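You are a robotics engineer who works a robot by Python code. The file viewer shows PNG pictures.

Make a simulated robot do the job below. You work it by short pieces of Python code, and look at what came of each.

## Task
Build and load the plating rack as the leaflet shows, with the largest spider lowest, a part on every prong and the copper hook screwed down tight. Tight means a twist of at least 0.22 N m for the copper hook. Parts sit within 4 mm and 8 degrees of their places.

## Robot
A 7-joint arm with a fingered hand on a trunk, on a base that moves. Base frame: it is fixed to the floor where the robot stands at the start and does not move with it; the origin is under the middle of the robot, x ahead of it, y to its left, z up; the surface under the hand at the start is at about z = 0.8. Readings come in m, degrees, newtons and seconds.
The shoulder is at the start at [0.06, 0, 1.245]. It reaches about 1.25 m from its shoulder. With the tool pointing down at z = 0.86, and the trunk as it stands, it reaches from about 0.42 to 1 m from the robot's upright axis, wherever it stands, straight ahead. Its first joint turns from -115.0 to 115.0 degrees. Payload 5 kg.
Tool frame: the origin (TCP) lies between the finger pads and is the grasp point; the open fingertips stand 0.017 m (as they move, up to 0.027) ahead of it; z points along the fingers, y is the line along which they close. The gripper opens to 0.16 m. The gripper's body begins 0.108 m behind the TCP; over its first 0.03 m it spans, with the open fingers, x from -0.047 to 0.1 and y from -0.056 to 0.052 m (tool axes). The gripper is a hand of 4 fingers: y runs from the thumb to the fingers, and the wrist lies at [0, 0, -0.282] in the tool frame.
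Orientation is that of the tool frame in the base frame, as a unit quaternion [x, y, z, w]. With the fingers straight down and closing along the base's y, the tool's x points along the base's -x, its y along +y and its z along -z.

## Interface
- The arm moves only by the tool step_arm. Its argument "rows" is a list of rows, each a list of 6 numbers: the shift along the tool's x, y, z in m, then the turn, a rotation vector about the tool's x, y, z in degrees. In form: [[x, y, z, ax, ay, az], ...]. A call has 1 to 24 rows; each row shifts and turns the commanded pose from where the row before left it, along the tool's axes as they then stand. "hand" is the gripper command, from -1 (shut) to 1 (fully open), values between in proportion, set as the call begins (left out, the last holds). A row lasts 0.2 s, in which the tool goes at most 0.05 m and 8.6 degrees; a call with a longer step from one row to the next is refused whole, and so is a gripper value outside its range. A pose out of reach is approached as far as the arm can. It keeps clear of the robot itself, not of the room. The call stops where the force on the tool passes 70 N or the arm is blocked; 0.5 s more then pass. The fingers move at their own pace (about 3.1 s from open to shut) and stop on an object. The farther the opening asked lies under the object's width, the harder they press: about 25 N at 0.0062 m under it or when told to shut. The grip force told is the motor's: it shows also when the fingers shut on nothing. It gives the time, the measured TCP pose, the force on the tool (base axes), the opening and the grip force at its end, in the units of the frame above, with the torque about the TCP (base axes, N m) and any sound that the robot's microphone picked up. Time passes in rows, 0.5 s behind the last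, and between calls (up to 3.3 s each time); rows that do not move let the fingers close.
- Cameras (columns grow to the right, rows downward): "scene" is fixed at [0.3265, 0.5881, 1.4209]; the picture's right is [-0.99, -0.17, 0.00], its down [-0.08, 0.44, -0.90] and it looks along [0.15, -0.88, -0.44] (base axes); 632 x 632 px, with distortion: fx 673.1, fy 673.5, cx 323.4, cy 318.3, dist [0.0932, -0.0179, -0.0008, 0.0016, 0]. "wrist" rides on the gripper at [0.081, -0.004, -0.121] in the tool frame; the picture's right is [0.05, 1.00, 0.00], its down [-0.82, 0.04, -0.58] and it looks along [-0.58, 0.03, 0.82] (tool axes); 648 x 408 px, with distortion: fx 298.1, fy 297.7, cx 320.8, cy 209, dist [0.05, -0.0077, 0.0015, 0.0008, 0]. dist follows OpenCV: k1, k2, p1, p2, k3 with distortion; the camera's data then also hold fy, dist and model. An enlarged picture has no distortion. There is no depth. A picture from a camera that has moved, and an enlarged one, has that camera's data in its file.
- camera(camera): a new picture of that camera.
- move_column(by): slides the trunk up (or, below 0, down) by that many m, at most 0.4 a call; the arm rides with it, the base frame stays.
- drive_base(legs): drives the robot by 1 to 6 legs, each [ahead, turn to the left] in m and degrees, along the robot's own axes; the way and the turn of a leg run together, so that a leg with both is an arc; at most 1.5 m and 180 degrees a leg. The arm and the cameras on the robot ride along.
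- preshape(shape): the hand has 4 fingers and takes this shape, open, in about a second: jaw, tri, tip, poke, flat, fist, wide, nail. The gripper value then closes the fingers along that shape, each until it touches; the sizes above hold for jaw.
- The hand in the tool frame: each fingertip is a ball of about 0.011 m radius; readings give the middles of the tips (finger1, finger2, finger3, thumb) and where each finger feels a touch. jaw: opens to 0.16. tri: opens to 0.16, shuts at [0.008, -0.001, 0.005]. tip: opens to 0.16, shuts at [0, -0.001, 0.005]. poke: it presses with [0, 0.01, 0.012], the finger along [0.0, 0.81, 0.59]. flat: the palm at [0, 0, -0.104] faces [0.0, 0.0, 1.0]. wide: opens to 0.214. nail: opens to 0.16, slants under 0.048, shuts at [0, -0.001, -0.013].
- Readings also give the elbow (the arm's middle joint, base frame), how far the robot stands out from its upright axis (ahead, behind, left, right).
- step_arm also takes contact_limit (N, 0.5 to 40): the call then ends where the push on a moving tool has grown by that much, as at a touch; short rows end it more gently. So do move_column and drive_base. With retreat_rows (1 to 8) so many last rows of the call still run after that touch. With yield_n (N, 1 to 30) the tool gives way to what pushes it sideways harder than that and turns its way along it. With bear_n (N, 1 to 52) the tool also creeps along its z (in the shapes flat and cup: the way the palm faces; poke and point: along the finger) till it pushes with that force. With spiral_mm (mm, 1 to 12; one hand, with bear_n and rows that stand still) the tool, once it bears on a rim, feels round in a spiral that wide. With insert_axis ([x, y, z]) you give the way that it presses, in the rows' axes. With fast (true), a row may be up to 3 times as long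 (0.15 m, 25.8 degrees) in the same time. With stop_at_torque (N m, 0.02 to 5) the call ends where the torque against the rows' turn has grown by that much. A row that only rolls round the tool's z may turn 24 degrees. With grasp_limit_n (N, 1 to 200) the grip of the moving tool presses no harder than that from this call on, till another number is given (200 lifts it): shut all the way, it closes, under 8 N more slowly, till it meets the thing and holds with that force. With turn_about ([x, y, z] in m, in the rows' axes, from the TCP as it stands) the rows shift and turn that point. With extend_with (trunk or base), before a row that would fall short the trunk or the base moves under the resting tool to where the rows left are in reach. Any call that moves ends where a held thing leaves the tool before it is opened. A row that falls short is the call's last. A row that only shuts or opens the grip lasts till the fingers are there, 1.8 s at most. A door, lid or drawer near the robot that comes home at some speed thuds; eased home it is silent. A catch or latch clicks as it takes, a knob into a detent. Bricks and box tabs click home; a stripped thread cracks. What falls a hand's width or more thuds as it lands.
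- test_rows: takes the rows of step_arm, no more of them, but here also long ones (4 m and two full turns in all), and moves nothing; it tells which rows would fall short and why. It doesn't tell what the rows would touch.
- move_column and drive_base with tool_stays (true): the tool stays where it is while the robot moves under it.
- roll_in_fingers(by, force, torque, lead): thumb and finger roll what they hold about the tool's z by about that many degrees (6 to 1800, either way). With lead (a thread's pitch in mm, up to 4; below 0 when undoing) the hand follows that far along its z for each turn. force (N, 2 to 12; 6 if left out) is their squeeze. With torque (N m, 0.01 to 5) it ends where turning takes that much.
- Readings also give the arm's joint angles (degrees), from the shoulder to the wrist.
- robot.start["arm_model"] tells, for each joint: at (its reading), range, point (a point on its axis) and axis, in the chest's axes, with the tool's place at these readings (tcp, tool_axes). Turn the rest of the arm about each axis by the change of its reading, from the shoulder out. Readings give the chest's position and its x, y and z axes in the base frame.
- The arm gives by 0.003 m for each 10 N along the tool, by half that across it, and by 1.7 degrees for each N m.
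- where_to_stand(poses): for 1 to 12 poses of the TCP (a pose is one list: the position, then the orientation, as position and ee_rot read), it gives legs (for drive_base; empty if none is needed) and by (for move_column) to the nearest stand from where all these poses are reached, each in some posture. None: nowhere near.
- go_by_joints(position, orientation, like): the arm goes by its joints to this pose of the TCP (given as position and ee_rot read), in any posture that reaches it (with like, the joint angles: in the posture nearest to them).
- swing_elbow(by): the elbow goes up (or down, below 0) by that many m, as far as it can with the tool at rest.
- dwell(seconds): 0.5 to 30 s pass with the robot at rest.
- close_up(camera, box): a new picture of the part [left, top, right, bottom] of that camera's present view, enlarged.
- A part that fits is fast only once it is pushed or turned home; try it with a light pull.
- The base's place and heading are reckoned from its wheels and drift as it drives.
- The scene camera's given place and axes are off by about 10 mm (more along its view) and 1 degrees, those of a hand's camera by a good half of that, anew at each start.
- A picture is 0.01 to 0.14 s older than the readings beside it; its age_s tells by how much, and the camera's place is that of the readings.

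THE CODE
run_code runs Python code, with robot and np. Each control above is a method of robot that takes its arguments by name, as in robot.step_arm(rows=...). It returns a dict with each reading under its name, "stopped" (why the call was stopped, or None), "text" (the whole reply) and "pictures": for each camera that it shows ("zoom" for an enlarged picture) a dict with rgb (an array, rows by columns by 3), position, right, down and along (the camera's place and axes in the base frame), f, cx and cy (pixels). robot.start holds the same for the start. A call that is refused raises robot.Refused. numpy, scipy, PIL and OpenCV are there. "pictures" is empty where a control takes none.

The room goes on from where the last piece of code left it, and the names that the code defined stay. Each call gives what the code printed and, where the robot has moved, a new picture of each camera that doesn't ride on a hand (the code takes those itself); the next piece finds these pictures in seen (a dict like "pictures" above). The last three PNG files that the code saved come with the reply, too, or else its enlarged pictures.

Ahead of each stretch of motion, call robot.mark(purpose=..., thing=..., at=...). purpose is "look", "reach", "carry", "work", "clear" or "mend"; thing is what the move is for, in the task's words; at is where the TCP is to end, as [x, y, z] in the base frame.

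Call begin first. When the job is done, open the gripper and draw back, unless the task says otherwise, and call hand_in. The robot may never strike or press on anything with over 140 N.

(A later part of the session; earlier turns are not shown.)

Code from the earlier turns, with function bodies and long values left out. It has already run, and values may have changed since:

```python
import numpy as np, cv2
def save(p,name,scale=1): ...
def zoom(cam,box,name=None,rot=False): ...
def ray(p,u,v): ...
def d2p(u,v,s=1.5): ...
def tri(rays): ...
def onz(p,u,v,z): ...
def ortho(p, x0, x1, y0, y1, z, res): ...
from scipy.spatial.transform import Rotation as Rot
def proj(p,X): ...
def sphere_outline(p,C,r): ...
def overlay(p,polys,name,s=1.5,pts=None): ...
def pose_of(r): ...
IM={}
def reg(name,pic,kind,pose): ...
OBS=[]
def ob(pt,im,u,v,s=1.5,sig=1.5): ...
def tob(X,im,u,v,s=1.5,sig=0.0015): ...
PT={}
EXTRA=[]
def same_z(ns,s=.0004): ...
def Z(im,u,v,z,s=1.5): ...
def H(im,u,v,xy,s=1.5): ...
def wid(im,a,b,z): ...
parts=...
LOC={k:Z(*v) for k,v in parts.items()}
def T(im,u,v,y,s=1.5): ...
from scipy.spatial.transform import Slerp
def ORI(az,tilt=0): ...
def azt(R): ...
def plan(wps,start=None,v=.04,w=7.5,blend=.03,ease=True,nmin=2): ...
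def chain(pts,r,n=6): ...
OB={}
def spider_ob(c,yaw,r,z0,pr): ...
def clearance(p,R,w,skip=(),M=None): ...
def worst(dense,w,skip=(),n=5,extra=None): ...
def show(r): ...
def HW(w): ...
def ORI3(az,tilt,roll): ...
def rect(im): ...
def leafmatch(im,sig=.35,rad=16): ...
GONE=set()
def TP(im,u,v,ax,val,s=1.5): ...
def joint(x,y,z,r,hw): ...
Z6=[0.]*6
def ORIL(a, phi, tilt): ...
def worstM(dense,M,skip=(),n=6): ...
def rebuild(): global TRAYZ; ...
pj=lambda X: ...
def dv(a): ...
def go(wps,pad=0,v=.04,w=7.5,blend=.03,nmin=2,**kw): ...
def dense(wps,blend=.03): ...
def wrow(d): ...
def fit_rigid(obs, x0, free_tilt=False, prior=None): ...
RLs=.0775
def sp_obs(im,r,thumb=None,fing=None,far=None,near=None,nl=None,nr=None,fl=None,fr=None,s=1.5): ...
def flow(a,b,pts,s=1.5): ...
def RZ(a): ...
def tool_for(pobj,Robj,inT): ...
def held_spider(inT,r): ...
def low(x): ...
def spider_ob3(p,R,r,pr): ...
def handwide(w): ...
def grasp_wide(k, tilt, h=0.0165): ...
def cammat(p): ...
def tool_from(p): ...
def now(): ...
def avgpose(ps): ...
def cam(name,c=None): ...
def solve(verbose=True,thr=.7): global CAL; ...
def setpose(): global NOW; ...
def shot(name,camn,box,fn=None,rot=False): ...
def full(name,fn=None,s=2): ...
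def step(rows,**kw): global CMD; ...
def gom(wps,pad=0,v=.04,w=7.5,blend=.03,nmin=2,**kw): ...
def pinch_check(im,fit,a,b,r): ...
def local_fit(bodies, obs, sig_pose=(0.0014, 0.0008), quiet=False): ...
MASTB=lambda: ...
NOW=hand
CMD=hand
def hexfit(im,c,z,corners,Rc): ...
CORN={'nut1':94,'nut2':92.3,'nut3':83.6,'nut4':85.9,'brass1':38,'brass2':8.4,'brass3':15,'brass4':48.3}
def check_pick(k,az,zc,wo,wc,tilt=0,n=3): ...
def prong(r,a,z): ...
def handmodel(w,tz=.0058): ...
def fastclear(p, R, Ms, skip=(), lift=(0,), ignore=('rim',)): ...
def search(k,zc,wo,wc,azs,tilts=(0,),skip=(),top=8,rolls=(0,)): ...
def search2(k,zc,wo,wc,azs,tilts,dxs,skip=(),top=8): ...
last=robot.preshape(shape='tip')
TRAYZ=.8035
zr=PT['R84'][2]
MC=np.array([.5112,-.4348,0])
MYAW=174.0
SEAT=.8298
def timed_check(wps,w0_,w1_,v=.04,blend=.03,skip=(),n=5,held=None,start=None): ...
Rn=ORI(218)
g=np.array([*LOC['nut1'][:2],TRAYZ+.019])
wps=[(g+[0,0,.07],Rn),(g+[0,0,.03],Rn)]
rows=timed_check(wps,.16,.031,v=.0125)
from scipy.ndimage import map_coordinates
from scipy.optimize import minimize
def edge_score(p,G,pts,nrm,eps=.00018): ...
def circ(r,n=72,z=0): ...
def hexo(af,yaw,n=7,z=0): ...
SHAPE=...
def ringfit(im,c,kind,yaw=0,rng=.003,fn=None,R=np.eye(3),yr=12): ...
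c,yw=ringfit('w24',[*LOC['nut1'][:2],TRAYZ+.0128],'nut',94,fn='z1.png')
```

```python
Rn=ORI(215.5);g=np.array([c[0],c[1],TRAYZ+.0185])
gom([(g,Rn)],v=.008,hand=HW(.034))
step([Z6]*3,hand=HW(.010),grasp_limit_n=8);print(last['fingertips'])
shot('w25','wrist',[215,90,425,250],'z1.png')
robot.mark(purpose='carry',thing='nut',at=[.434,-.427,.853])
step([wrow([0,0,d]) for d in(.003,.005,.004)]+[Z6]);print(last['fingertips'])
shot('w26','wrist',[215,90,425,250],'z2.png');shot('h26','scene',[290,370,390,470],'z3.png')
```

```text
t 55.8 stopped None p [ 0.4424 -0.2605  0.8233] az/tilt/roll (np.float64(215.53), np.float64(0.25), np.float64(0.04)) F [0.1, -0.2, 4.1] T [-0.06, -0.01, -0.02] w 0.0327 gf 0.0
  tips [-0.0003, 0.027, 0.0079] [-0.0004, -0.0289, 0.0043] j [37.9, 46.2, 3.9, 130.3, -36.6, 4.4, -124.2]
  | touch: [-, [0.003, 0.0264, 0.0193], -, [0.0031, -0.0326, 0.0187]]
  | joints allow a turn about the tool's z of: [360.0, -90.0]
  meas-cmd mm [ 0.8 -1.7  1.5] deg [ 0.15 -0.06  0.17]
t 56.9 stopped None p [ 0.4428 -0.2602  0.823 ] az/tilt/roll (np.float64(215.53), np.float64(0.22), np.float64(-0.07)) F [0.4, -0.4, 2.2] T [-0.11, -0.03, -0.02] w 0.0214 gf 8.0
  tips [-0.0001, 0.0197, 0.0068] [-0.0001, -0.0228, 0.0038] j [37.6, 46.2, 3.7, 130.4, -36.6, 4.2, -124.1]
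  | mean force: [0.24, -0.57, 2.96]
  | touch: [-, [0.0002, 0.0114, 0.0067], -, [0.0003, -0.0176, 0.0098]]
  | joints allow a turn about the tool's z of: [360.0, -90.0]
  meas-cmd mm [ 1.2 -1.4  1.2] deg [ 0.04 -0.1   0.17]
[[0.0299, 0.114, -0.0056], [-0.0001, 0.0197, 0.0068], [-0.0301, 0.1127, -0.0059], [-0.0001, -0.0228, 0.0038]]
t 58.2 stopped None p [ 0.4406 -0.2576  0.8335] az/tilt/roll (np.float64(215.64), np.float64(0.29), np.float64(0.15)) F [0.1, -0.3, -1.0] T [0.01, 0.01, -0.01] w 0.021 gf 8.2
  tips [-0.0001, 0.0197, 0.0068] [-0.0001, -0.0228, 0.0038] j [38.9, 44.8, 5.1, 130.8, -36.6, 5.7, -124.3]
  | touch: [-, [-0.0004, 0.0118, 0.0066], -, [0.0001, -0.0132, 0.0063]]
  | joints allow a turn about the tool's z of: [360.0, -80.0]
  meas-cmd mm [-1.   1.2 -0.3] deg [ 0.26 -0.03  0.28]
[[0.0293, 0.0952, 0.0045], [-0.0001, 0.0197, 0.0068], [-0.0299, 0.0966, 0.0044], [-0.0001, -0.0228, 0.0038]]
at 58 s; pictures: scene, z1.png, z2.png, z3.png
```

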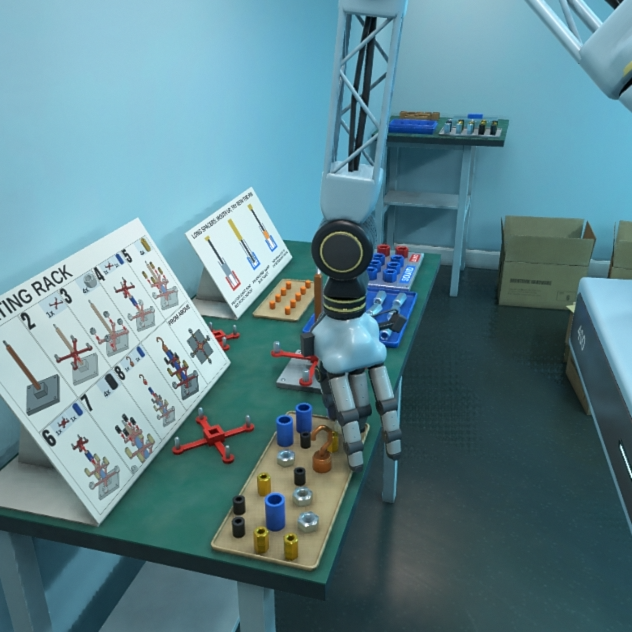

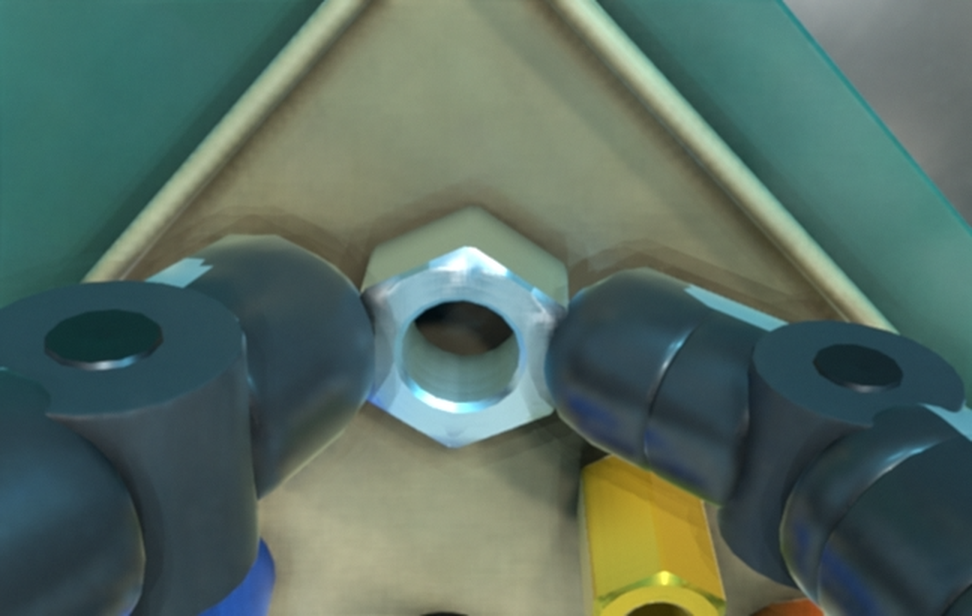

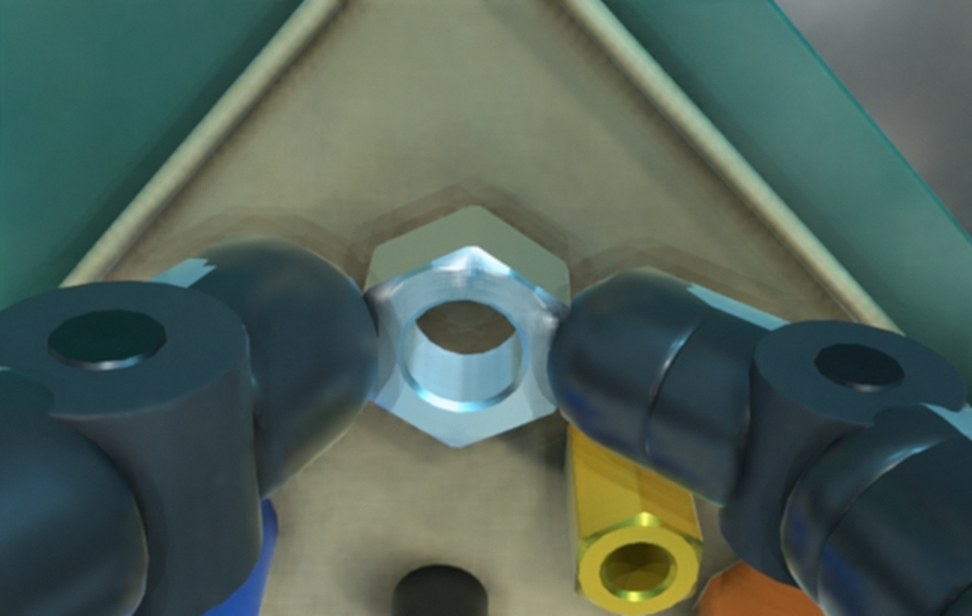

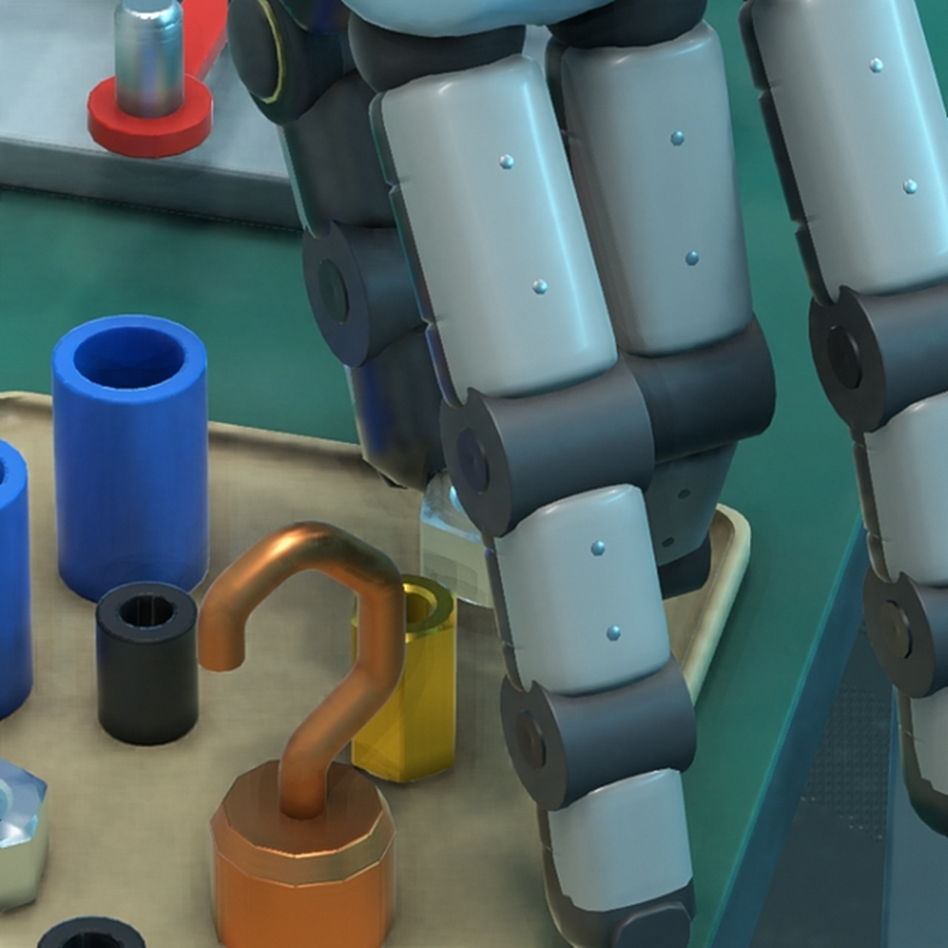

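```python
def in_hand(im,kind,ztop,yaw,fn=None,guess=(0,-.001)):
    pp,RR=IM[im]['pose'];c,y=ringfit(im,pp+RR@[guess[0],guess[1],ztop],kind,yaw,fn=fn)
    t=RR.T@(c-pp);print('  in tool mm',np.round(t*1000,2),'flats off by',round((y-azt(RR)[0]+30)%60-30,1));return t,(y-azt(RR)[0]+30)%60-30
tN,dy=in_hand('w26','nut',.0062,215.5,'z1.png')
GONE.add('nut1');OB.pop('nut1')
PRL={a:np.r_[MC[:2]+RLs*dv(a)[:2],SEAT+.0246] for a in(174,84,-6,-96)}
def over(top,az,t,h,gap): 
    R=ORI(az);return np.array(top)+[0,0,gap+h]-R@t,R
pa,Ra=over(PRL[174],174-dy,tN,.013,.024)
p0,R0=NOW;sl=Slerp([0,1],Rot.from_matrix([R0,Ra]))
wps=[(np.array([p0[0],p0[1]-.005,.895]),sl([.1]).as_matrix()[0]),(pa,Ra)]
def curl(M,deg):
    M=dict(M);a=np.radians(deg);c,s=np.cos(a),np.sin(a);M0=handmodel(.05)
    for n in('f1','f3'):
        A=M0[n].copy();y=A[:,1]-.037;z=A[:,2]+.106;A[:,1]=.037+y*c-z*s;A[:,2]=-.106+y*s+z*c;M[n]=A
    return M
def carry_check(wps,w,held=None,v=.035,blend=.03,skip=(),n=5):
    rows,_,d=plan(wps,start=NOW,v=v,blend=blend);M=curl(handmodel(w),15)
    if held is not None: M['held']=np.array(held)
    print(len(rows),'rows',[q for q in worstM(d,M,skip,n+3) if not q[0].endswith('table')][:n]);return rows
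rows=carry_check(wps,.021,[[0,0,.012,.014]])
step(rows+[Z6])
shot('w27','wrist',[215,50,425,230],'z2.png');shot('h27','scene',[310,300,410,400],'z3.png')
```

```text
ring [ 0.4426 -0.2596  0.8277] shift mm [ 0.48 -0.3 ] yaw 214.9 score 4.77
  in tool mm [-0.21 -1.52  6.2 ] flats off by -0.7
9 rows [('f3-hook', 6.9), ('f2-brass1', 9.3), ('f3-rim', 13.3), ('held-brass1', 13.5), ('f2-rim', 13.9)]
t 60.6 stopped None p [ 0.4334 -0.4244  0.8979] az/tilt/roll (np.float64(174.5), np.float64(0.12), np.float64(-0.11)) F [0.0, 0.8, -0.2] T [0.0, 0.0, -0.02] w 0.021 gf 8.1
  tips [-0.0001, 0.0197, 0.0068] [-0.0001, -0.0228, 0.0038] j [57.7, 41.4, 10.9, 118.3, -19.7, 21.8, -115.8]
  | touch: [-, [-0.0007, 0.0122, 0.0052], -, [0.0004, -0.0134, 0.0058]]
  | joints allow a turn about the tool's z of: [360.0, -100.0]
  meas-cmd mm [-0.2  0.8 -0.2] deg [ 0.09 -0.1   0.02]
at 61 s; pictures: scene, z1.png, z2.png, z3.png
```

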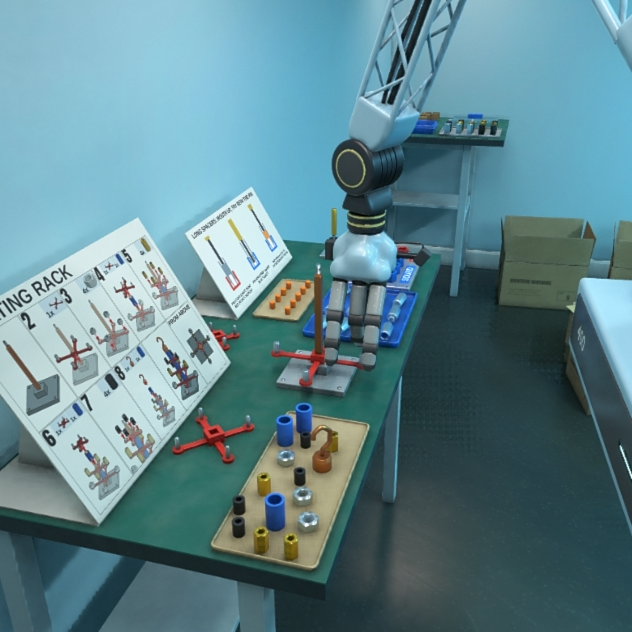

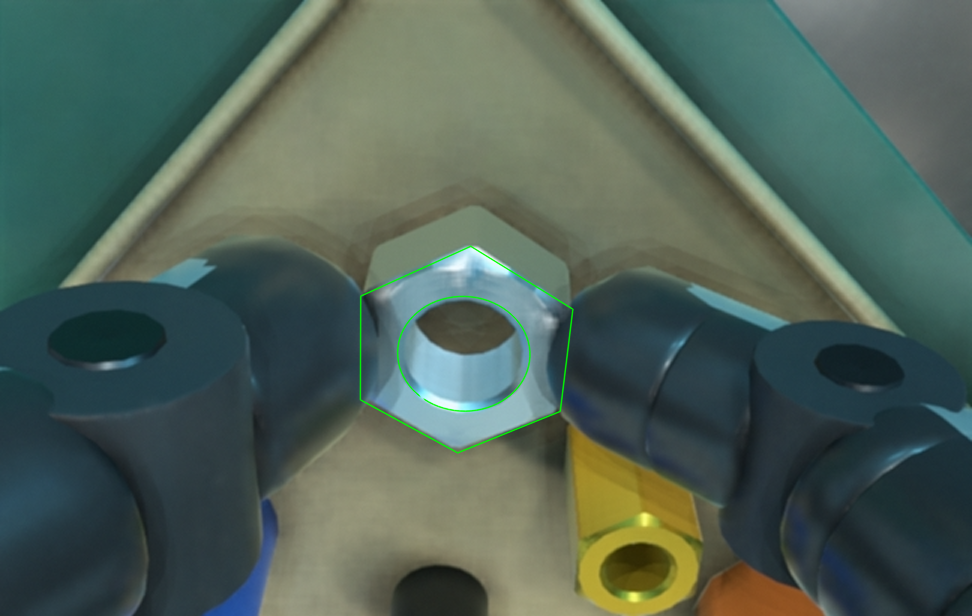

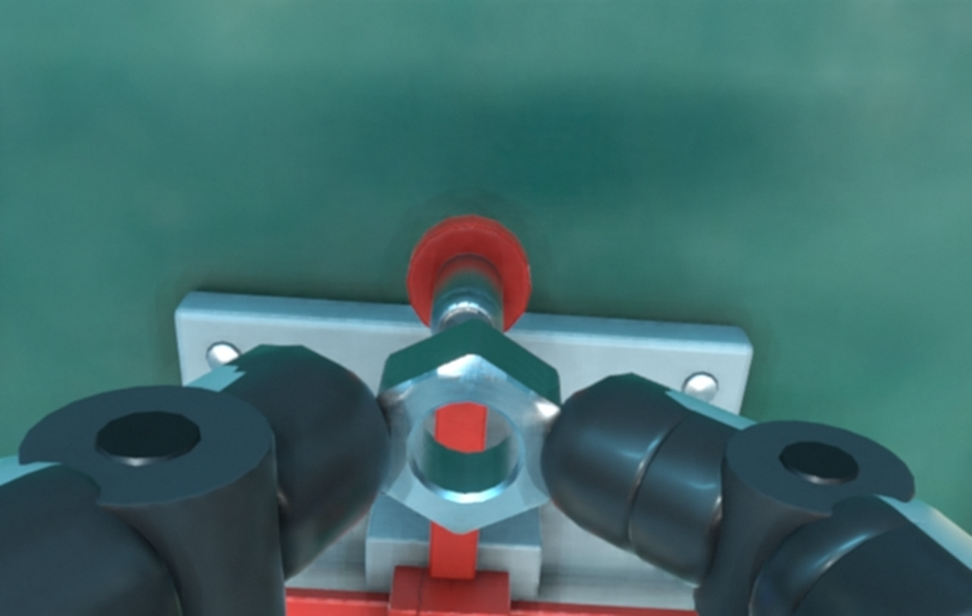

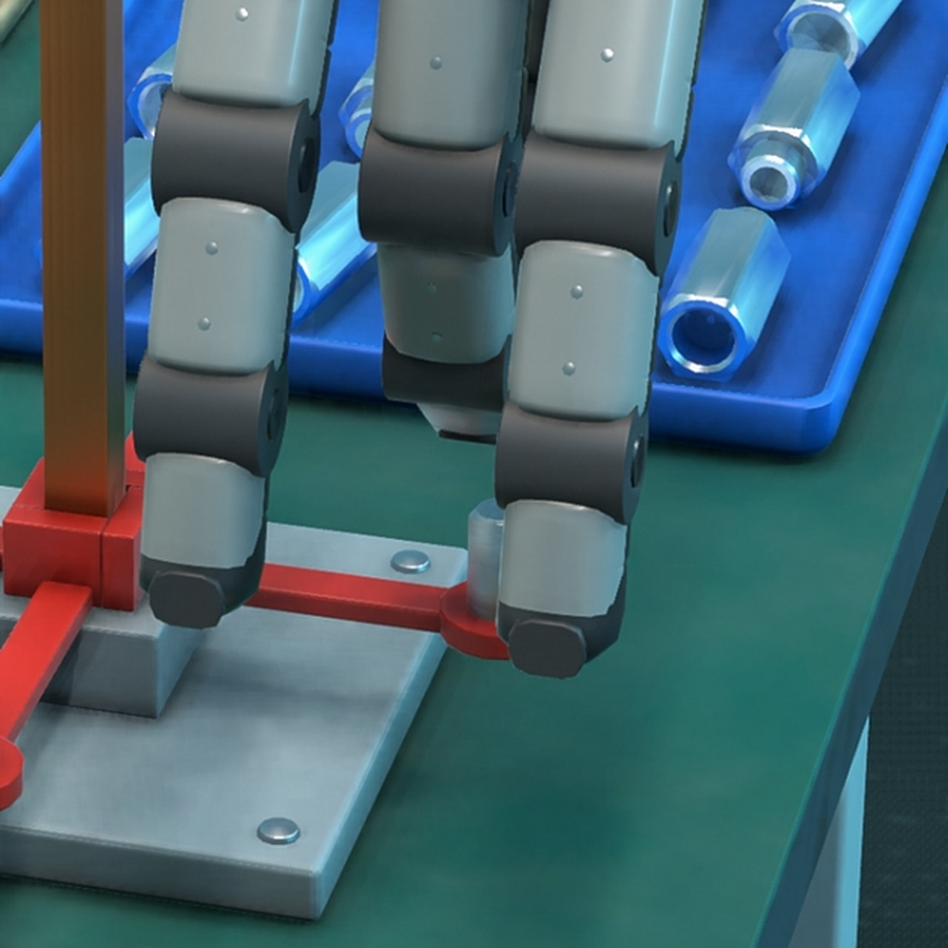

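```python
def prongfit(im,c,rd,rp,rng=.003,fn=None,extra=None,hs=.012):
    # c: centre of the disc's top
    p=cam(im);G=cv2.GaussianBlur(p['rgb'].astype(np.float32),(0,0),.8);c=np.array(c,float)
    d=p['position']-c;a0=np.degrees(np.arctan2(d[1],d[0]))
    def arc(r,z,a,b,n):
        N=np.array([dv(a0+t) for t in np.linspace(a,b,n)]);return N*r+[0,0,z],N
    ms=[arc(rd,0,65,115,12),arc(rd,0,-115,-65,12),arc(rd,-.004,-75,75,30),arc(rd,0,-60,60,10),arc(rp,0,-80,80,14)]
    for s in(-1,1): n=dv(a0+90*s);ms.append((np.array([n*rp+[0,0,z] for z in np.linspace(.001,hs,10)]),np.tile(n,(10,1))))
    Pm=np.vstack([m[0] for m in ms]);Nm=np.vstack([m[1] for m in ms]);gs=np.arange(-rng,rng+1e-9,.0003)
    sc=lambda dx,dy,e=.0002:edge_score(p,G,c+[dx,dy,0]+Pm,Nm,e)
    _,dx,dy=max((sc(a,b,.0003),a,b) for a in gs for b in gs)
    s=minimize(lambda x:-sc(*(x*.001)),[dx*1000,dy*1000],method='Nelder-Mead',options=dict(initial_simplex=np.array([dx,dy])*1000+np.array([[0,0],[.2,0],[0,.2]]),xatol=.01,fatol=1e-3))
    cc=c+[*(s.x*.001),0]
    if fn: overlay(p,[proj(p,cc+m[0]) for m in ms]+(extra or []),fn)
    print('prong',np.round(cc,4),'shift mm',np.round(s.x,2),'score',round(-s.fun,2));return cc
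def ringpolys(im,t,kind):
    pp,RR=IM[im]['pose'];p=cam(im);return [proj(p,pp+RR@t+circ(r,73)[0]) for r in SHAPE[kind]['r']]
tN,dy=in_hand('w27','nut',.0062,174)
pc=prongfit('w27',PRL[174]-[0,0,.0206],.0108,.006,fn='z1.png',extra=ringpolys('w27',tN,'nut'))
print('offset mm',np.round((NOW[0]+NOW[1]@tN-pc)*1000,2))
```

```text
ring [ 0.4331 -0.4269  0.8918] shift mm [ 0.12 -0.58] yaw 171.8 score 5.01
  in tool mm [-0.18 -1.57  6.2 ] flats off by -2.8
prong [ 0.4328 -0.4278  0.8338] shift mm [-1.36 -1.08] score 5.37
offset mm [ 0.35  0.88 58.05]
at 61 s; pictures: z1.png
```

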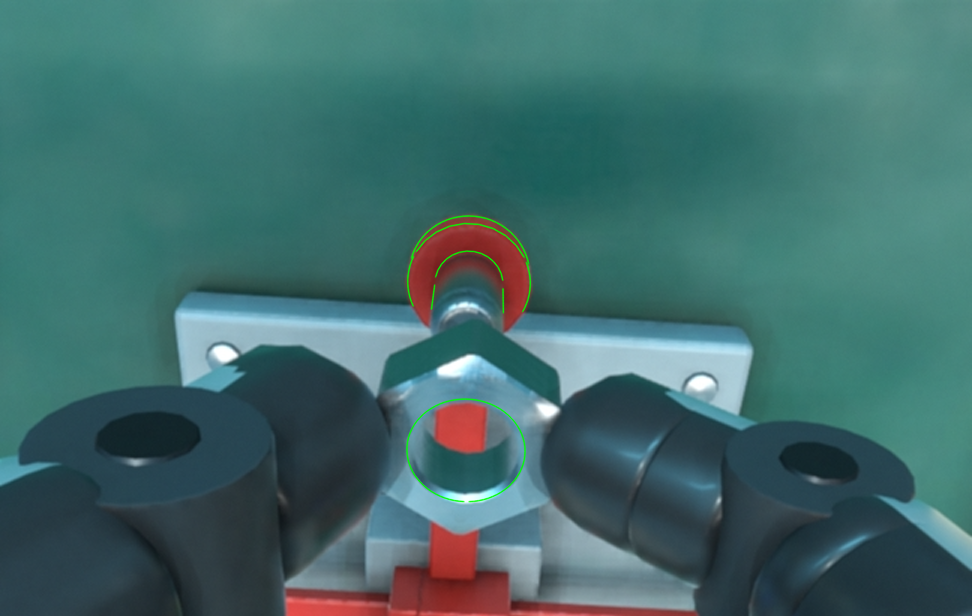

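```python
def lower(pc,t,h,Hp=.0206,end=.0004,lim=3,R=None):
    # bring the held ring (top centre t in tool, height h) over the disc centre pc and down
    R=NOW[1] if R is None else R
    at=lambda gap:np.array(pc)+[0,0,gap+h]-R@t
    r1,_,_=plan([(at(Hp+.008),R),(at(Hp+.002),R)],start=NOW,v=.005,w=1,blend=0,ease=False)
    wr=lambda d:[float(v) for v in R.T@[0,0,-d]]+[0.,0.,0.]
    rest=Hp+.002-end-.006-.002;n=int(np.ceil(rest/.005))
    return step(r1+[wr(.003)]*2+[wr(rest/n)]*n+[wr(.002),Z6,Z6],contact_limit=lim)
lower(pc,tN,.013)
shot('w28','wrist',[215,90,425,250],'z1.png')
```

```text
t 63.3 stopped None p [ 0.4344 -0.4254  0.853 ] az/tilt/roll (np.float64(174.73), np.float64(0.13), np.float64(-0.22)) F [0.1, -0.5, -0.2] T [-0.02, 0.02, 0.01] w 0.021 gf 7.6
  tips [-0.0001, 0.0197, 0.0068] [-0.0001, -0.0228, 0.0038] j [55.3, 46.2, 7.9, 117.0, -19.2, 17.8, -116.2]
  | mean force: [-0.27, 0.09, 0.02]
  | touch: [-, [0.0007, 0.0121, 0.0057], -, [0.0001, -0.0122, 0.0066]]
  | joints allow a turn about the tool's z of: [360.0, -100.0]
  meas-cmd mm [ 1.2  0.7 -0.4] deg [-0.03 -0.09  0.25]
at 63 s; pictures: scene, z1.png
```

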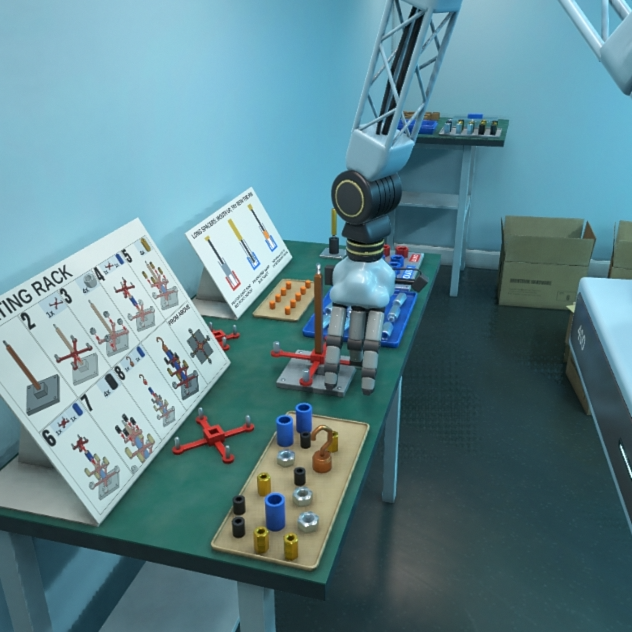

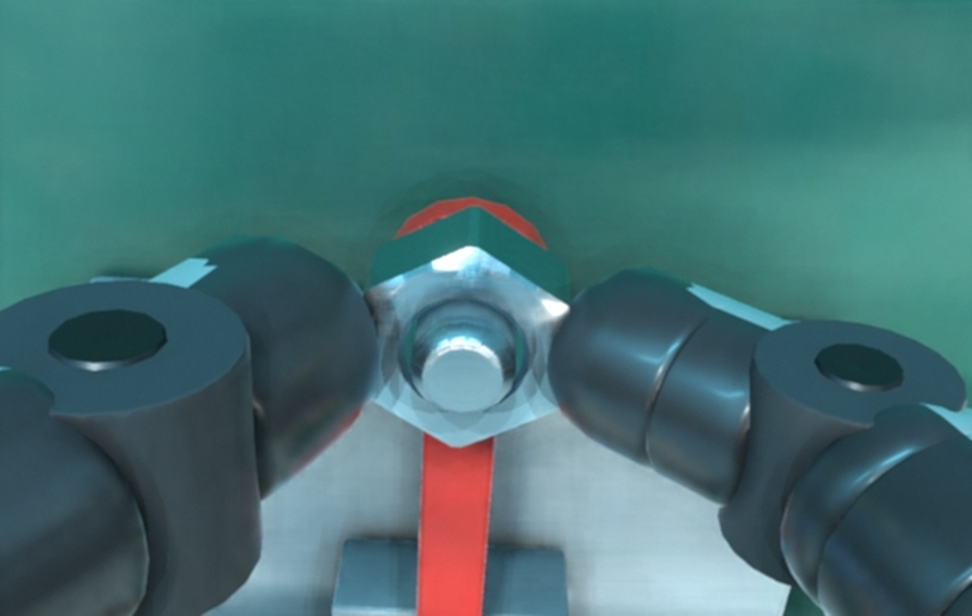

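```python
def pick_scan(k,zc,wo,wc,azs,tilts=(0,),dxs=(0,),top=8,skip=()):
    Mo=handmodel(wo);Mh=curl(handmodel(wc),7);Mf=curl(handmodel(wc),15);out=[]
    for az in azs:
        b=None
        for t in tilts:
          for dx in dxs:
            R=ORI(az,t);g=np.array([LOC[k][0],LOC[k][1],zc])-R@[0,0,.005]+dx*dv(az)
            a=fastclear(g,R,[Mo,Mh],skip=(k,)+skip);f=fastclear(g+[0,0,.008],R,[Mf],skip=(k,)+skip)
            d=min(a[0],f[0]);sc=d-.03*abs(t)-300*abs(dx)
            if b is None or sc>b[0]: b=(round(float(sc),1),round(az),t,dx,float(a[0]),a[1],float(f[0]),f[1])
        out.append(b)
    for b in sorted(out,reverse=True)[:top]: print('   ',b[1:])
OB['n174']=[(*pc[:2],.0139,SEAT,SEAT+.017)]
pick_scan('nut4',TRAYZ+.0138,.030,.02,np.arange(131,152,2.5),(-15,-8,0,8),(-.002,0,.002),5)
for az in(114,54):
    R=ORI(az);g=PRL[84]-[0,0,.0206]+[0,0,.0192];print(az,worstM(([g+[0,0,q] for q in(0,.02,.04,.08)],[R]*4),curl(handmodel(.024),15),n=4),worstM(([g],[R]),handmodel(.034),n=2))
```

```text
(138, 0, 0, 5.1, 'f2-brass3', 5.6, 'f2-blue3')
    (141, 0, -0.002, 4.9, 'f2-blue3', 4.9, 'f2-blue3')
    (136, 8, 0, 4.5, 'f2-brass4', 5.4, 'f3-blk4')
    (144, -8, -0.002, 3.9, 'f2-brass3', 4.8, 'f2-blue3')
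    (134, 8, 0.002, 4.4, 'f2-brass4', 3.3, 'f3-blk4')
114 [('f2-Lr', 6.0), ('th-Lr', 6.0), ('palm-mast', 11.4), ('th-mast', 22.4)] [('f2-Lr', 10.6), ('th-Lr', 11.0)]
54 [('f3-Lr', -7.1), ('th-Lr', 6.0), ('f2-Lr', 6.0), ('palm-mast', 11.1)] [('f3-Lr', 4.3), ('f2-Lr', 10.6)]
at 63 s; pictures: none, as the robot has not moved
```

```python
def release(w,thing,to):
    robot.mark(purpose='clear',thing=thing,at=[float(v) for v in to]);step([Z6]*2,hand=HW(w))
def via(p0,R0,p1,R1,pts):
    sl=Slerp([0,1],Rot.from_matrix([R0,R1]));return [(np.array(p,float),sl([f]).as_matrix()[0]) for p,f in pts]+[(np.array(p1,float),R1)]
def free_check(wps,w,v=.04,blend=.04,n=5,skip=()):
    rows,_,d=plan(wps,start=CMD,v=v,blend=blend)
    print(len(rows),'rows',[q for q in worstM(d,handmodel(w),skip,n+3) if not q[0].endswith('table')][:n]);return rows
p0,R0=CMD;Rn=ORI(140.5);g=np.array([*LOC['nut4'][:2],TRAYZ+.019])
release(.031,'nut',p0+[0,0,.06])
wps=via(p0,R0,g+[0,0,.032],Rn,[(p0+[0,0,.075],0),([g[0],g[1],.925],1)])
rows=free_check(wps,.031)
robot.mark(purpose='reach',thing='nut',at=[float(v) for v in g])
step(rows+[Z6])
shot('w29','wrist',[190,40,450,240]);shot('h29','scene',[270,320,380,400],'z2.png')
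c,yw=ringfit('w29',[*LOC['nut4'][:2],TRAYZ+.0128],'nut',CORN['nut4'],fn='z1.png');print(NOW[0],last['fingertips'])
```

```text
t 65.0 stopped None p [ 0.4344 -0.4254  0.853 ] az/tilt/roll (np.float64(174.73), np.float64(0.13), np.float64(-0.22)) F [0.3, -0.9, 0.9] T [0.02, -0.02, -0.02] w 0.0299 gf 0.0
  tips [0.0, 0.0266, 0.0075] [-0.0001, -0.0275, 0.0044] j [55.4, 46.2, 7.9, 117.0, -19.2, 17.8, -116.2]
  | mean force: [-0.4, 0.13, 0.09]
  | joints allow a turn about the tool's z of: [360.0, -100.0]
  meas-cmd mm [ 1.2  0.7 -0.4] deg [-0.03 -0.09  0.25]
14 rows [('th-n174', 0.2), ('f2-n174', 3.3), ('f2-blue3', 7.5), ('th-Lr', 9.1), ('palm-mast', 9.3)]
t 68.2 stopped None p [ 0.4585 -0.0614  0.8537] az/tilt/roll (np.float64(140.74), np.float64(-0.15), np.float64(0.07)) F [0.4, -0.2, 0.2] T [-0.02, 0.02, -0.02] w 0.0299 gf 0.0
  tips [0.0, 0.0266, 0.0075] [-0.0001, -0.0275, 0.0044] j [9.1, 40.8, 0.1, 139.0, 1.7, 0.2, -61.3]
  | joints allow a turn about the tool's z of: [360.0, -270.0]
  meas-cmd mm [ 0.4  2.2 -0.8] deg [0.15 0.07 0.24]
ring [ 0.4559 -0.0642  0.8163] shift mm [-2.22 -0.6 ] yaw 85.2 score 6.35
[ 0.4587 -0.0625  0.8544] [[0.0299, 0.1237, -0.0149], [0.0, 0.0266, 0.0075], [-0.0298, 0.1232, -0.0136], [-0.0001, -0.0275, 0.0044]]
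at 68 s; pictures: scene, z2.png, z1.png
```

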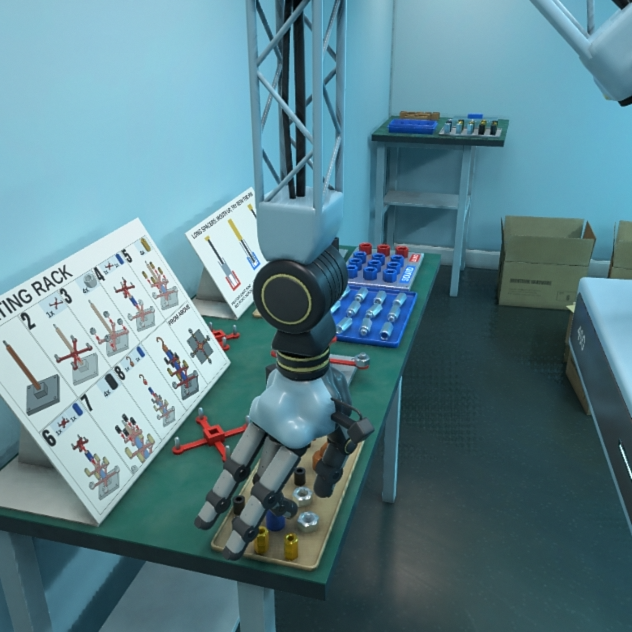

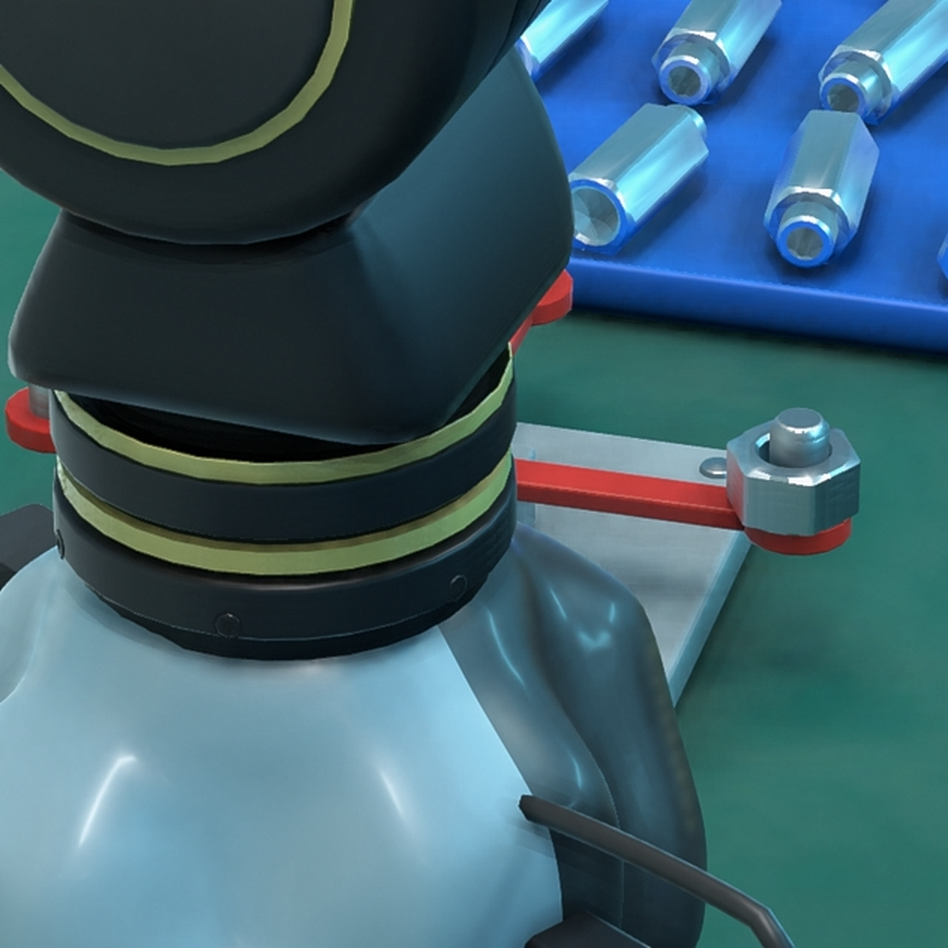

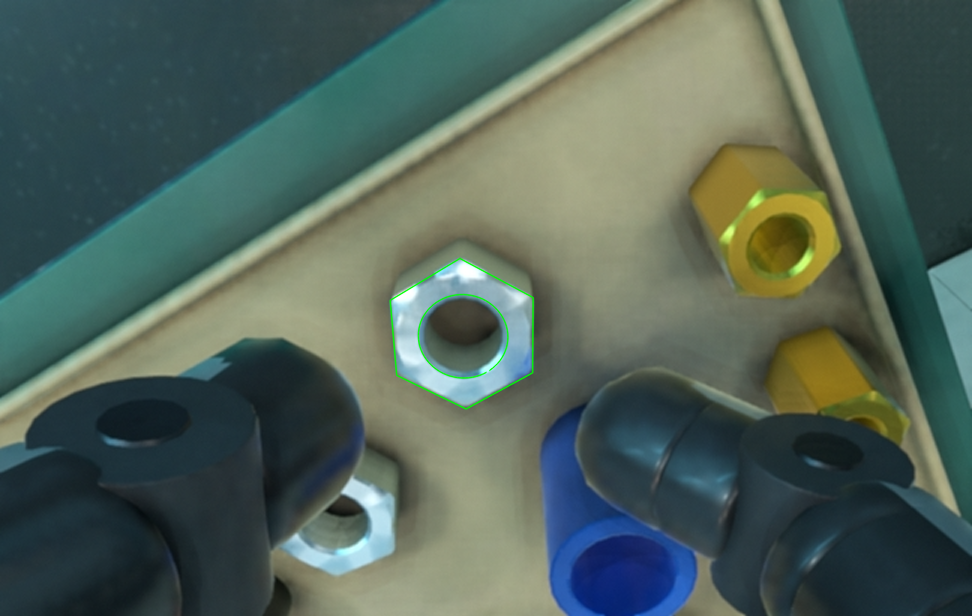

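```python
print(NOW[0]);setpose();print(NOW[0],CMD[0])
shot('w29','wrist',[190,40,450,260])
c,yw=ringfit('w29',[*LOC['nut4'][:2],TRAYZ+.0128],'nut',CORN['nut4'])
c2_,y2=ringfit('w29',[*LOC['brass4'][:2],TRAYZ+.028],'bra',CORN['brass4'],fn='z1.png')
c3_,_=ringfit('w29',[*LOC['blue3'][:2],TRAYZ+.040],'blu',fn='z2.png')
```

```text
[ 0.4587 -0.0625  0.8544]
[ 0.4587 -0.0625  0.8544] [ 0.4581 -0.0636  0.8545]
ring [ 0.4559 -0.0642  0.8163] shift mm [-2.19 -0.64] yaw 85.4 score 6.15
ring [ 0.4665 -0.0139  0.8315] shift mm [-2.57 -0.24] yaw 50.9 score 4.87
ring [ 0.4968 -0.0607  0.8435] shift mm [-2.55 -0.18] yaw -0.8 score 4.99
at 68 s; pictures: z1.png, z2.png
```

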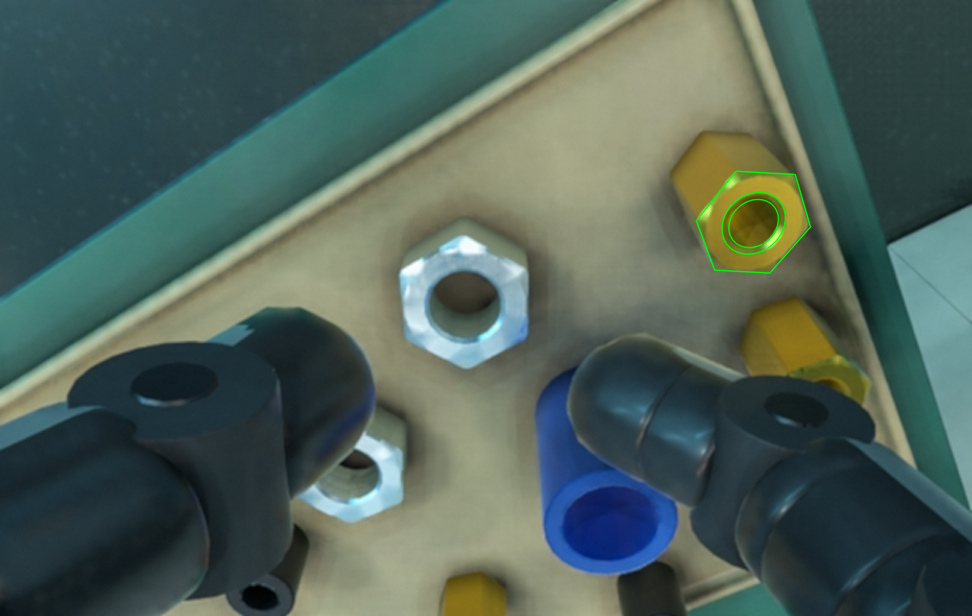

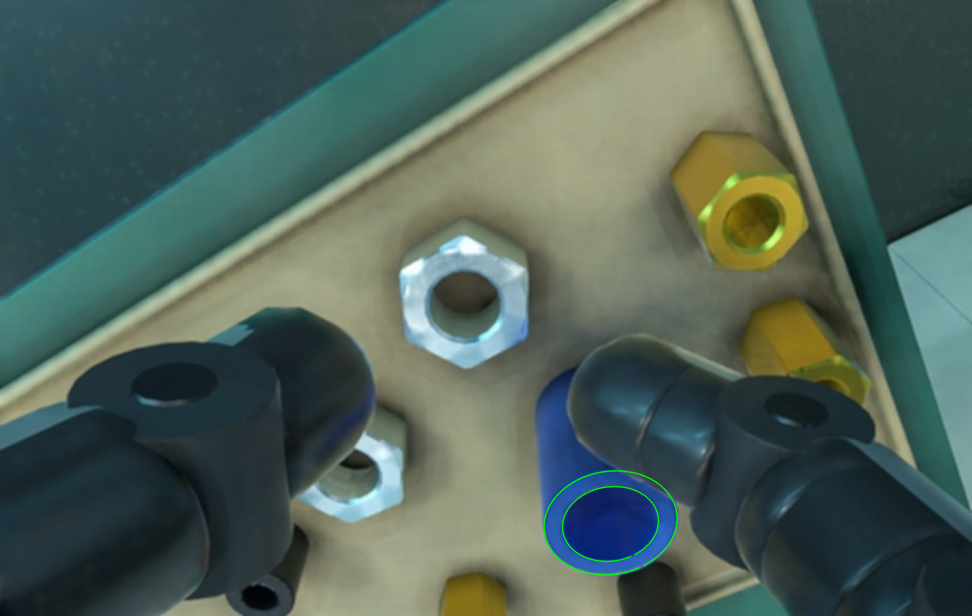

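```python
def addob(n,im,X,sig=1.): u,v=proj(cam(im),X)[0];OBS.append((n,im,float(u),float(v),sig))
HS={'nut':.0128,'bra':.028,'blk':.020,'blu':.040}
new=[('nut4','w29',c),('brass4','w29',c2_),('blue3','w29',c3_),('nut1','w24',ringfit('w24',[*LOC['nut1'][:2],TRAYZ+.0128],'nut',94)[0])]
for k in('nut3','nut4','brass4'):
    new.append((k,'t_'+k,ringfit('t_'+k,[*LOC[k][:2],TRAYZ+HS[k[:3]]],k[:3],CORN[k],rng=.002)[0]))
new.append(('nut3','w29',ringfit('w29',[*(LOC['nut3'][:2]+[-.0022,-.0006]),TRAYZ+.0128],'nut',CORN['nut3'],rng=.001)[0]))
for n,im,X in new: addob(n,im,X,1.5 if im[0]=='t' else .8)
EXTRA.append(lambda X:(np.array([X[n][2] for n in('nut1','nut2','nut3','nut4')])-(X['blue2'][2]-.027))/.0005)
EXTRA.append(lambda X:(X['brass4'][2]-X['brass2'][2])/.0004)
solve(['top','R84','nut1','nut3','nut4','blue3','brass4'],thr=1.2)
rebuild();TRAYZ=.8035
c,yw=ringfit('w29',[*LOC['nut4'][:2],TRAYZ+.0128],'nut',CORN['nut4'])
tN,dy=in_hand('w26','nut',.0062,215.5)
```

```text
ring [ 0.4411 -0.2582  0.8163] shift mm [-0.83  0.28] yaw 94.6 score 5.91
ring [ 0.4746 -0.1088  0.8163] shift mm [ 0.31 -1.2 ] yaw 74.0 score 5.06
ring [ 0.4581 -0.0639  0.8163] shift mm [ 0.01 -0.28] yaw 85.4 score 4.93
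ring [ 0.4691 -0.0135  0.8315] shift mm [0.   0.14] yaw 46.3 score 4.98
ring [ 0.4714 -0.1087  0.8163] shift mm [-0.69 -0.47] yaw 80.2 score 4.34
cost 69.0 800 scene rot [ 0.0532 -0.242   0.0863] t [ 4.4676 -3.2218 13.8089] wrist rot [ 0.1585 -0.0511 -0.3568] t [ 1.6848  5.1612 16.3995]
sd [0.0688 0.0949 0.0622] [1.4687 1.2481 1.0064] [0.0781 0.0827 0.0763] [0.3898 0.3792 0.3952]
 pose [ 0.4414 -0.258   0.8527] [-0.003 -0.004  0.   ] [ 0.26 -0.19  0.03]
 pose [ 0.4415 -0.3146  0.9556] [-0.012  0.112  0.022] [-0.35  0.33 -0.6 ]
 pose [ 0.4587 -0.0625  0.8544] [-0.007 -0.018  0.02 ] [1.62 0.17 0.54]
 pose [ 0.5181 -0.4376  0.8615] [ 0.009 -0.013  0.005] [0.36 0.25 0.27]
 pose [ 0.5593 -0.3089  1.219 ] [-0.055 -0.038 -0.019] [ 0.14 -0.43  0.56]
 pose [ 0.5968 -0.1984  1.0574] [ 0.032 -0.052 -0.007] [ 0.5  -0.02  0.24]
 pose [ 0.6077 -0.1475  0.9835] [ 0.12   0.023 -0.04 ] [-2.27  0.44 -0.57]
 pose [ 0.6337 -0.1436  0.8637] [-0.009 -0.013 -0.008] [ 0.16 -0.03  0.46]
 pose [ 0.634  -0.0894  0.8236] [-0.     0.006 -0.007] [-0.28 -0.13 -0.23]
 pose [ 0.6355 -0.0922  0.8742] [0.014 0.013 0.035] [-0.33  0.5  -0.33]
 pose [ 0.6388 -0.0742  0.8811] [-0.001  0.012 -0.04 ] [ 0.02 -0.88 -0.14]
 pose [ 0.639  -0.0741  0.8808] [-0.118  0.041  0.065] [ 0.07  0.11 -0.49]
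 pose [ 0.644  -0.0773  0.858 ] [ 0.011 -0.024 -0.012] [-0.11 -0.18  0.31]
R84 [ 0.5187 -0.3573  0.8546] [0.6 0.5 0.7]
blue3 [ 0.4988 -0.0604  0.8439] [0.5 0.5 0.6]
brass4 [ 0.4685 -0.0134  0.8315] [0.4 0.5 0.6]
nut1 [ 0.4413 -0.2582  0.8161] [0.5 0.5 0.6]
nut3 [ 0.4741 -0.109   0.8161] [0.4 0.7 0.7]
nut4 [ 0.4576 -0.064   0.8162] [0.4 0.5 0.7]
top [ 0.5109 -0.4347  1.0103] [0.6 0.6 0.8]
 res ('@3b', 'h2', array([ 0.44, -1.31]))
 res ('blue2', 'wtray', array([1.21, 0.1 ]))
 res ('tool', 'hand2', array([-2.31, -2.66]))
 res ('tool', 'w3b', array([-0.01,  1.55]))
 res ('tool', 'w9f', array([-1.86, -0.66]))
ring [ 0.456  -0.064   0.8163] shift mm [-1.64 -0.07] yaw 85.3 score 6.18
ring [ 0.4424 -0.2594  0.8277] shift mm [ 0.34 -0.11] yaw 214.8 score 4.79
  in tool mm [-0.21 -1.28  6.2 ] flats off by -0.7
at 68 s; pictures: none, as the robot has not moved
```

```python
def grip(g,R,w,lim=8,v=.008,hand=None):
    gom([(g,R)],v=v,**({} if hand is None else dict(hand=hand)))
    f=np.array(last['contact_force'])
    if np.linalg.norm(f)>9: print('too much force, not closing');return False
    step([Z6]*2,hand=HW(w),grasp_limit_n=lim);return True
Rn=ORI(141);g=np.array([c[0],c[1],TRAYZ+.019])
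if grip(g,Rn,.012):
    shot('w30','wrist',[215,90,425,250]);tN,dy=in_hand('w30','nut',.0064,yw+60,'z1.png')
    GONE.add('nut4');OB.pop('nut4')
    pa,Ra=over(PRL[84],114-dy,tN,.013,.024);p0,R0=NOW
    robot.mark(purpose='carry',thing='nut',at=[float(v) for v in pa-[0,0,.044]])
    wps=via(p0,R0,pa,Ra,[(p0+[0,0,.095],0),([pa[0],pa[1]+.03,.918],.95)])
    rows=carry_check(wps,.021,[[0,0,.012,.014]],blend=.04)
    step(rows+[Z6])
    shot('w31','wrist',[215,50,425,230]);shot('h31','scene',[255,320,365,430],'z3.png')
    tN,dy=in_hand('w31','nut',.0064,114)
    pc=prongfit('w31',PRL[84]-[0,0,.0206],.0108,.006,fn='z2.png',extra=ringpolys('w31',tN,'nut'))
    print('offset mm',np.round((NOW[0]+NOW[1]@tN-pc)*1000,2))
```

```text
t 69.9 stopped None p [ 0.4559 -0.0639  0.8232] az/tilt/roll (np.float64(140.74), np.float64(-0.04), np.float64(0.11)) F [0.0, 0.6, -0.1] T [-0.01, 0.02, 0.0] w 0.0299 gf 0.1
  tips [0.0, 0.0266, 0.0075] [-0.0001, -0.0275, 0.0044] j [9.6, 45.2, 0.3, 138.2, 1.1, -3.4, -61.2]
  | joints allow a turn about the tool's z of: [320.0, -200.0]
  meas-cmd mm [0.5 1.4 0.6] deg [ 0.24  0.02 -0.02]
t 71.4 stopped None p [ 0.4561 -0.0639  0.8227] az/tilt/roll (np.float64(140.74), np.float64(-0.04), np.float64(0.11)) F [-0.6, -0.6, -0.3] T [-0.03, -0.01, 0.0] w 0.0207 gf 8.2
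  tips [-0.0001, 0.0189, 0.0055] [0.0006, -0.0231, 0.0046] j [9.6, 45.3, 0.3, 138.1, 1.1, -3.4, -61.2]
  | mean force: [-0.27, -0.19, 0.33]
  | touch: [-, [-0.0003, 0.0109, 0.0066], -, [0.0009, -0.0122, 0.0068]]
  | joints allow a turn about the tool's z of: [320.0, -200.0]
  meas-cmd mm [0.7 1.4 0.1] deg [ 0.24  0.02 -0.02]
ring [ 0.4554 -0.0654  0.8169] shift mm [-0.4  -0.35] yaw 144.4 score 5.46
  in tool mm [ 0.09 -1.53  6.4 ] flats off by 3.7
13 rows [('f3-rim', 0.7), ('th-rim', 1.7), ('f2-brass4', 3.6), ('f3-brass3', 3.8), ('f3-blk4', 5.4)]
t 74.4 stopped None p [ 0.5194 -0.3555  0.8974] az/tilt/roll (np.float64(110.36), np.float64(0.35), np.float64(0.1)) F [0.6, -0.2, -0.4] T [0.02, 0.0, 0.03] w 0.0194 gf 7.9
  tips [-0.0001, 0.0189, 0.0055] [0.0006, -0.0231, 0.0046] j [33.3, 42.0, -5.3, 115.9, 8.8, 22.2, -65.7]
  | touch: [-, [-0.0004, 0.0113, 0.0061], -, [0.0008, -0.0132, 0.006]]
  | joints allow a turn about the tool's z of: [290.0, -170.0]
  meas-cmd mm [-0.4  2.4 -0.9] deg [-0.04 -0.22  0.  ]
ring [ 0.5178 -0.3568  0.891 ] shift mm [-0.56  0.08] yaw 114.7 score 5.95
  in tool mm [ 0.27 -1.49  6.4 ] flats off by 4.3
prong [ 0.5169 -0.3581  0.8338] shift mm [-2.35 -0.4 ] score 5.57
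offset mm [ 0.87  1.36 57.18]
at 74 s; pictures: scene, z1.png, z3.png, z2.png
```

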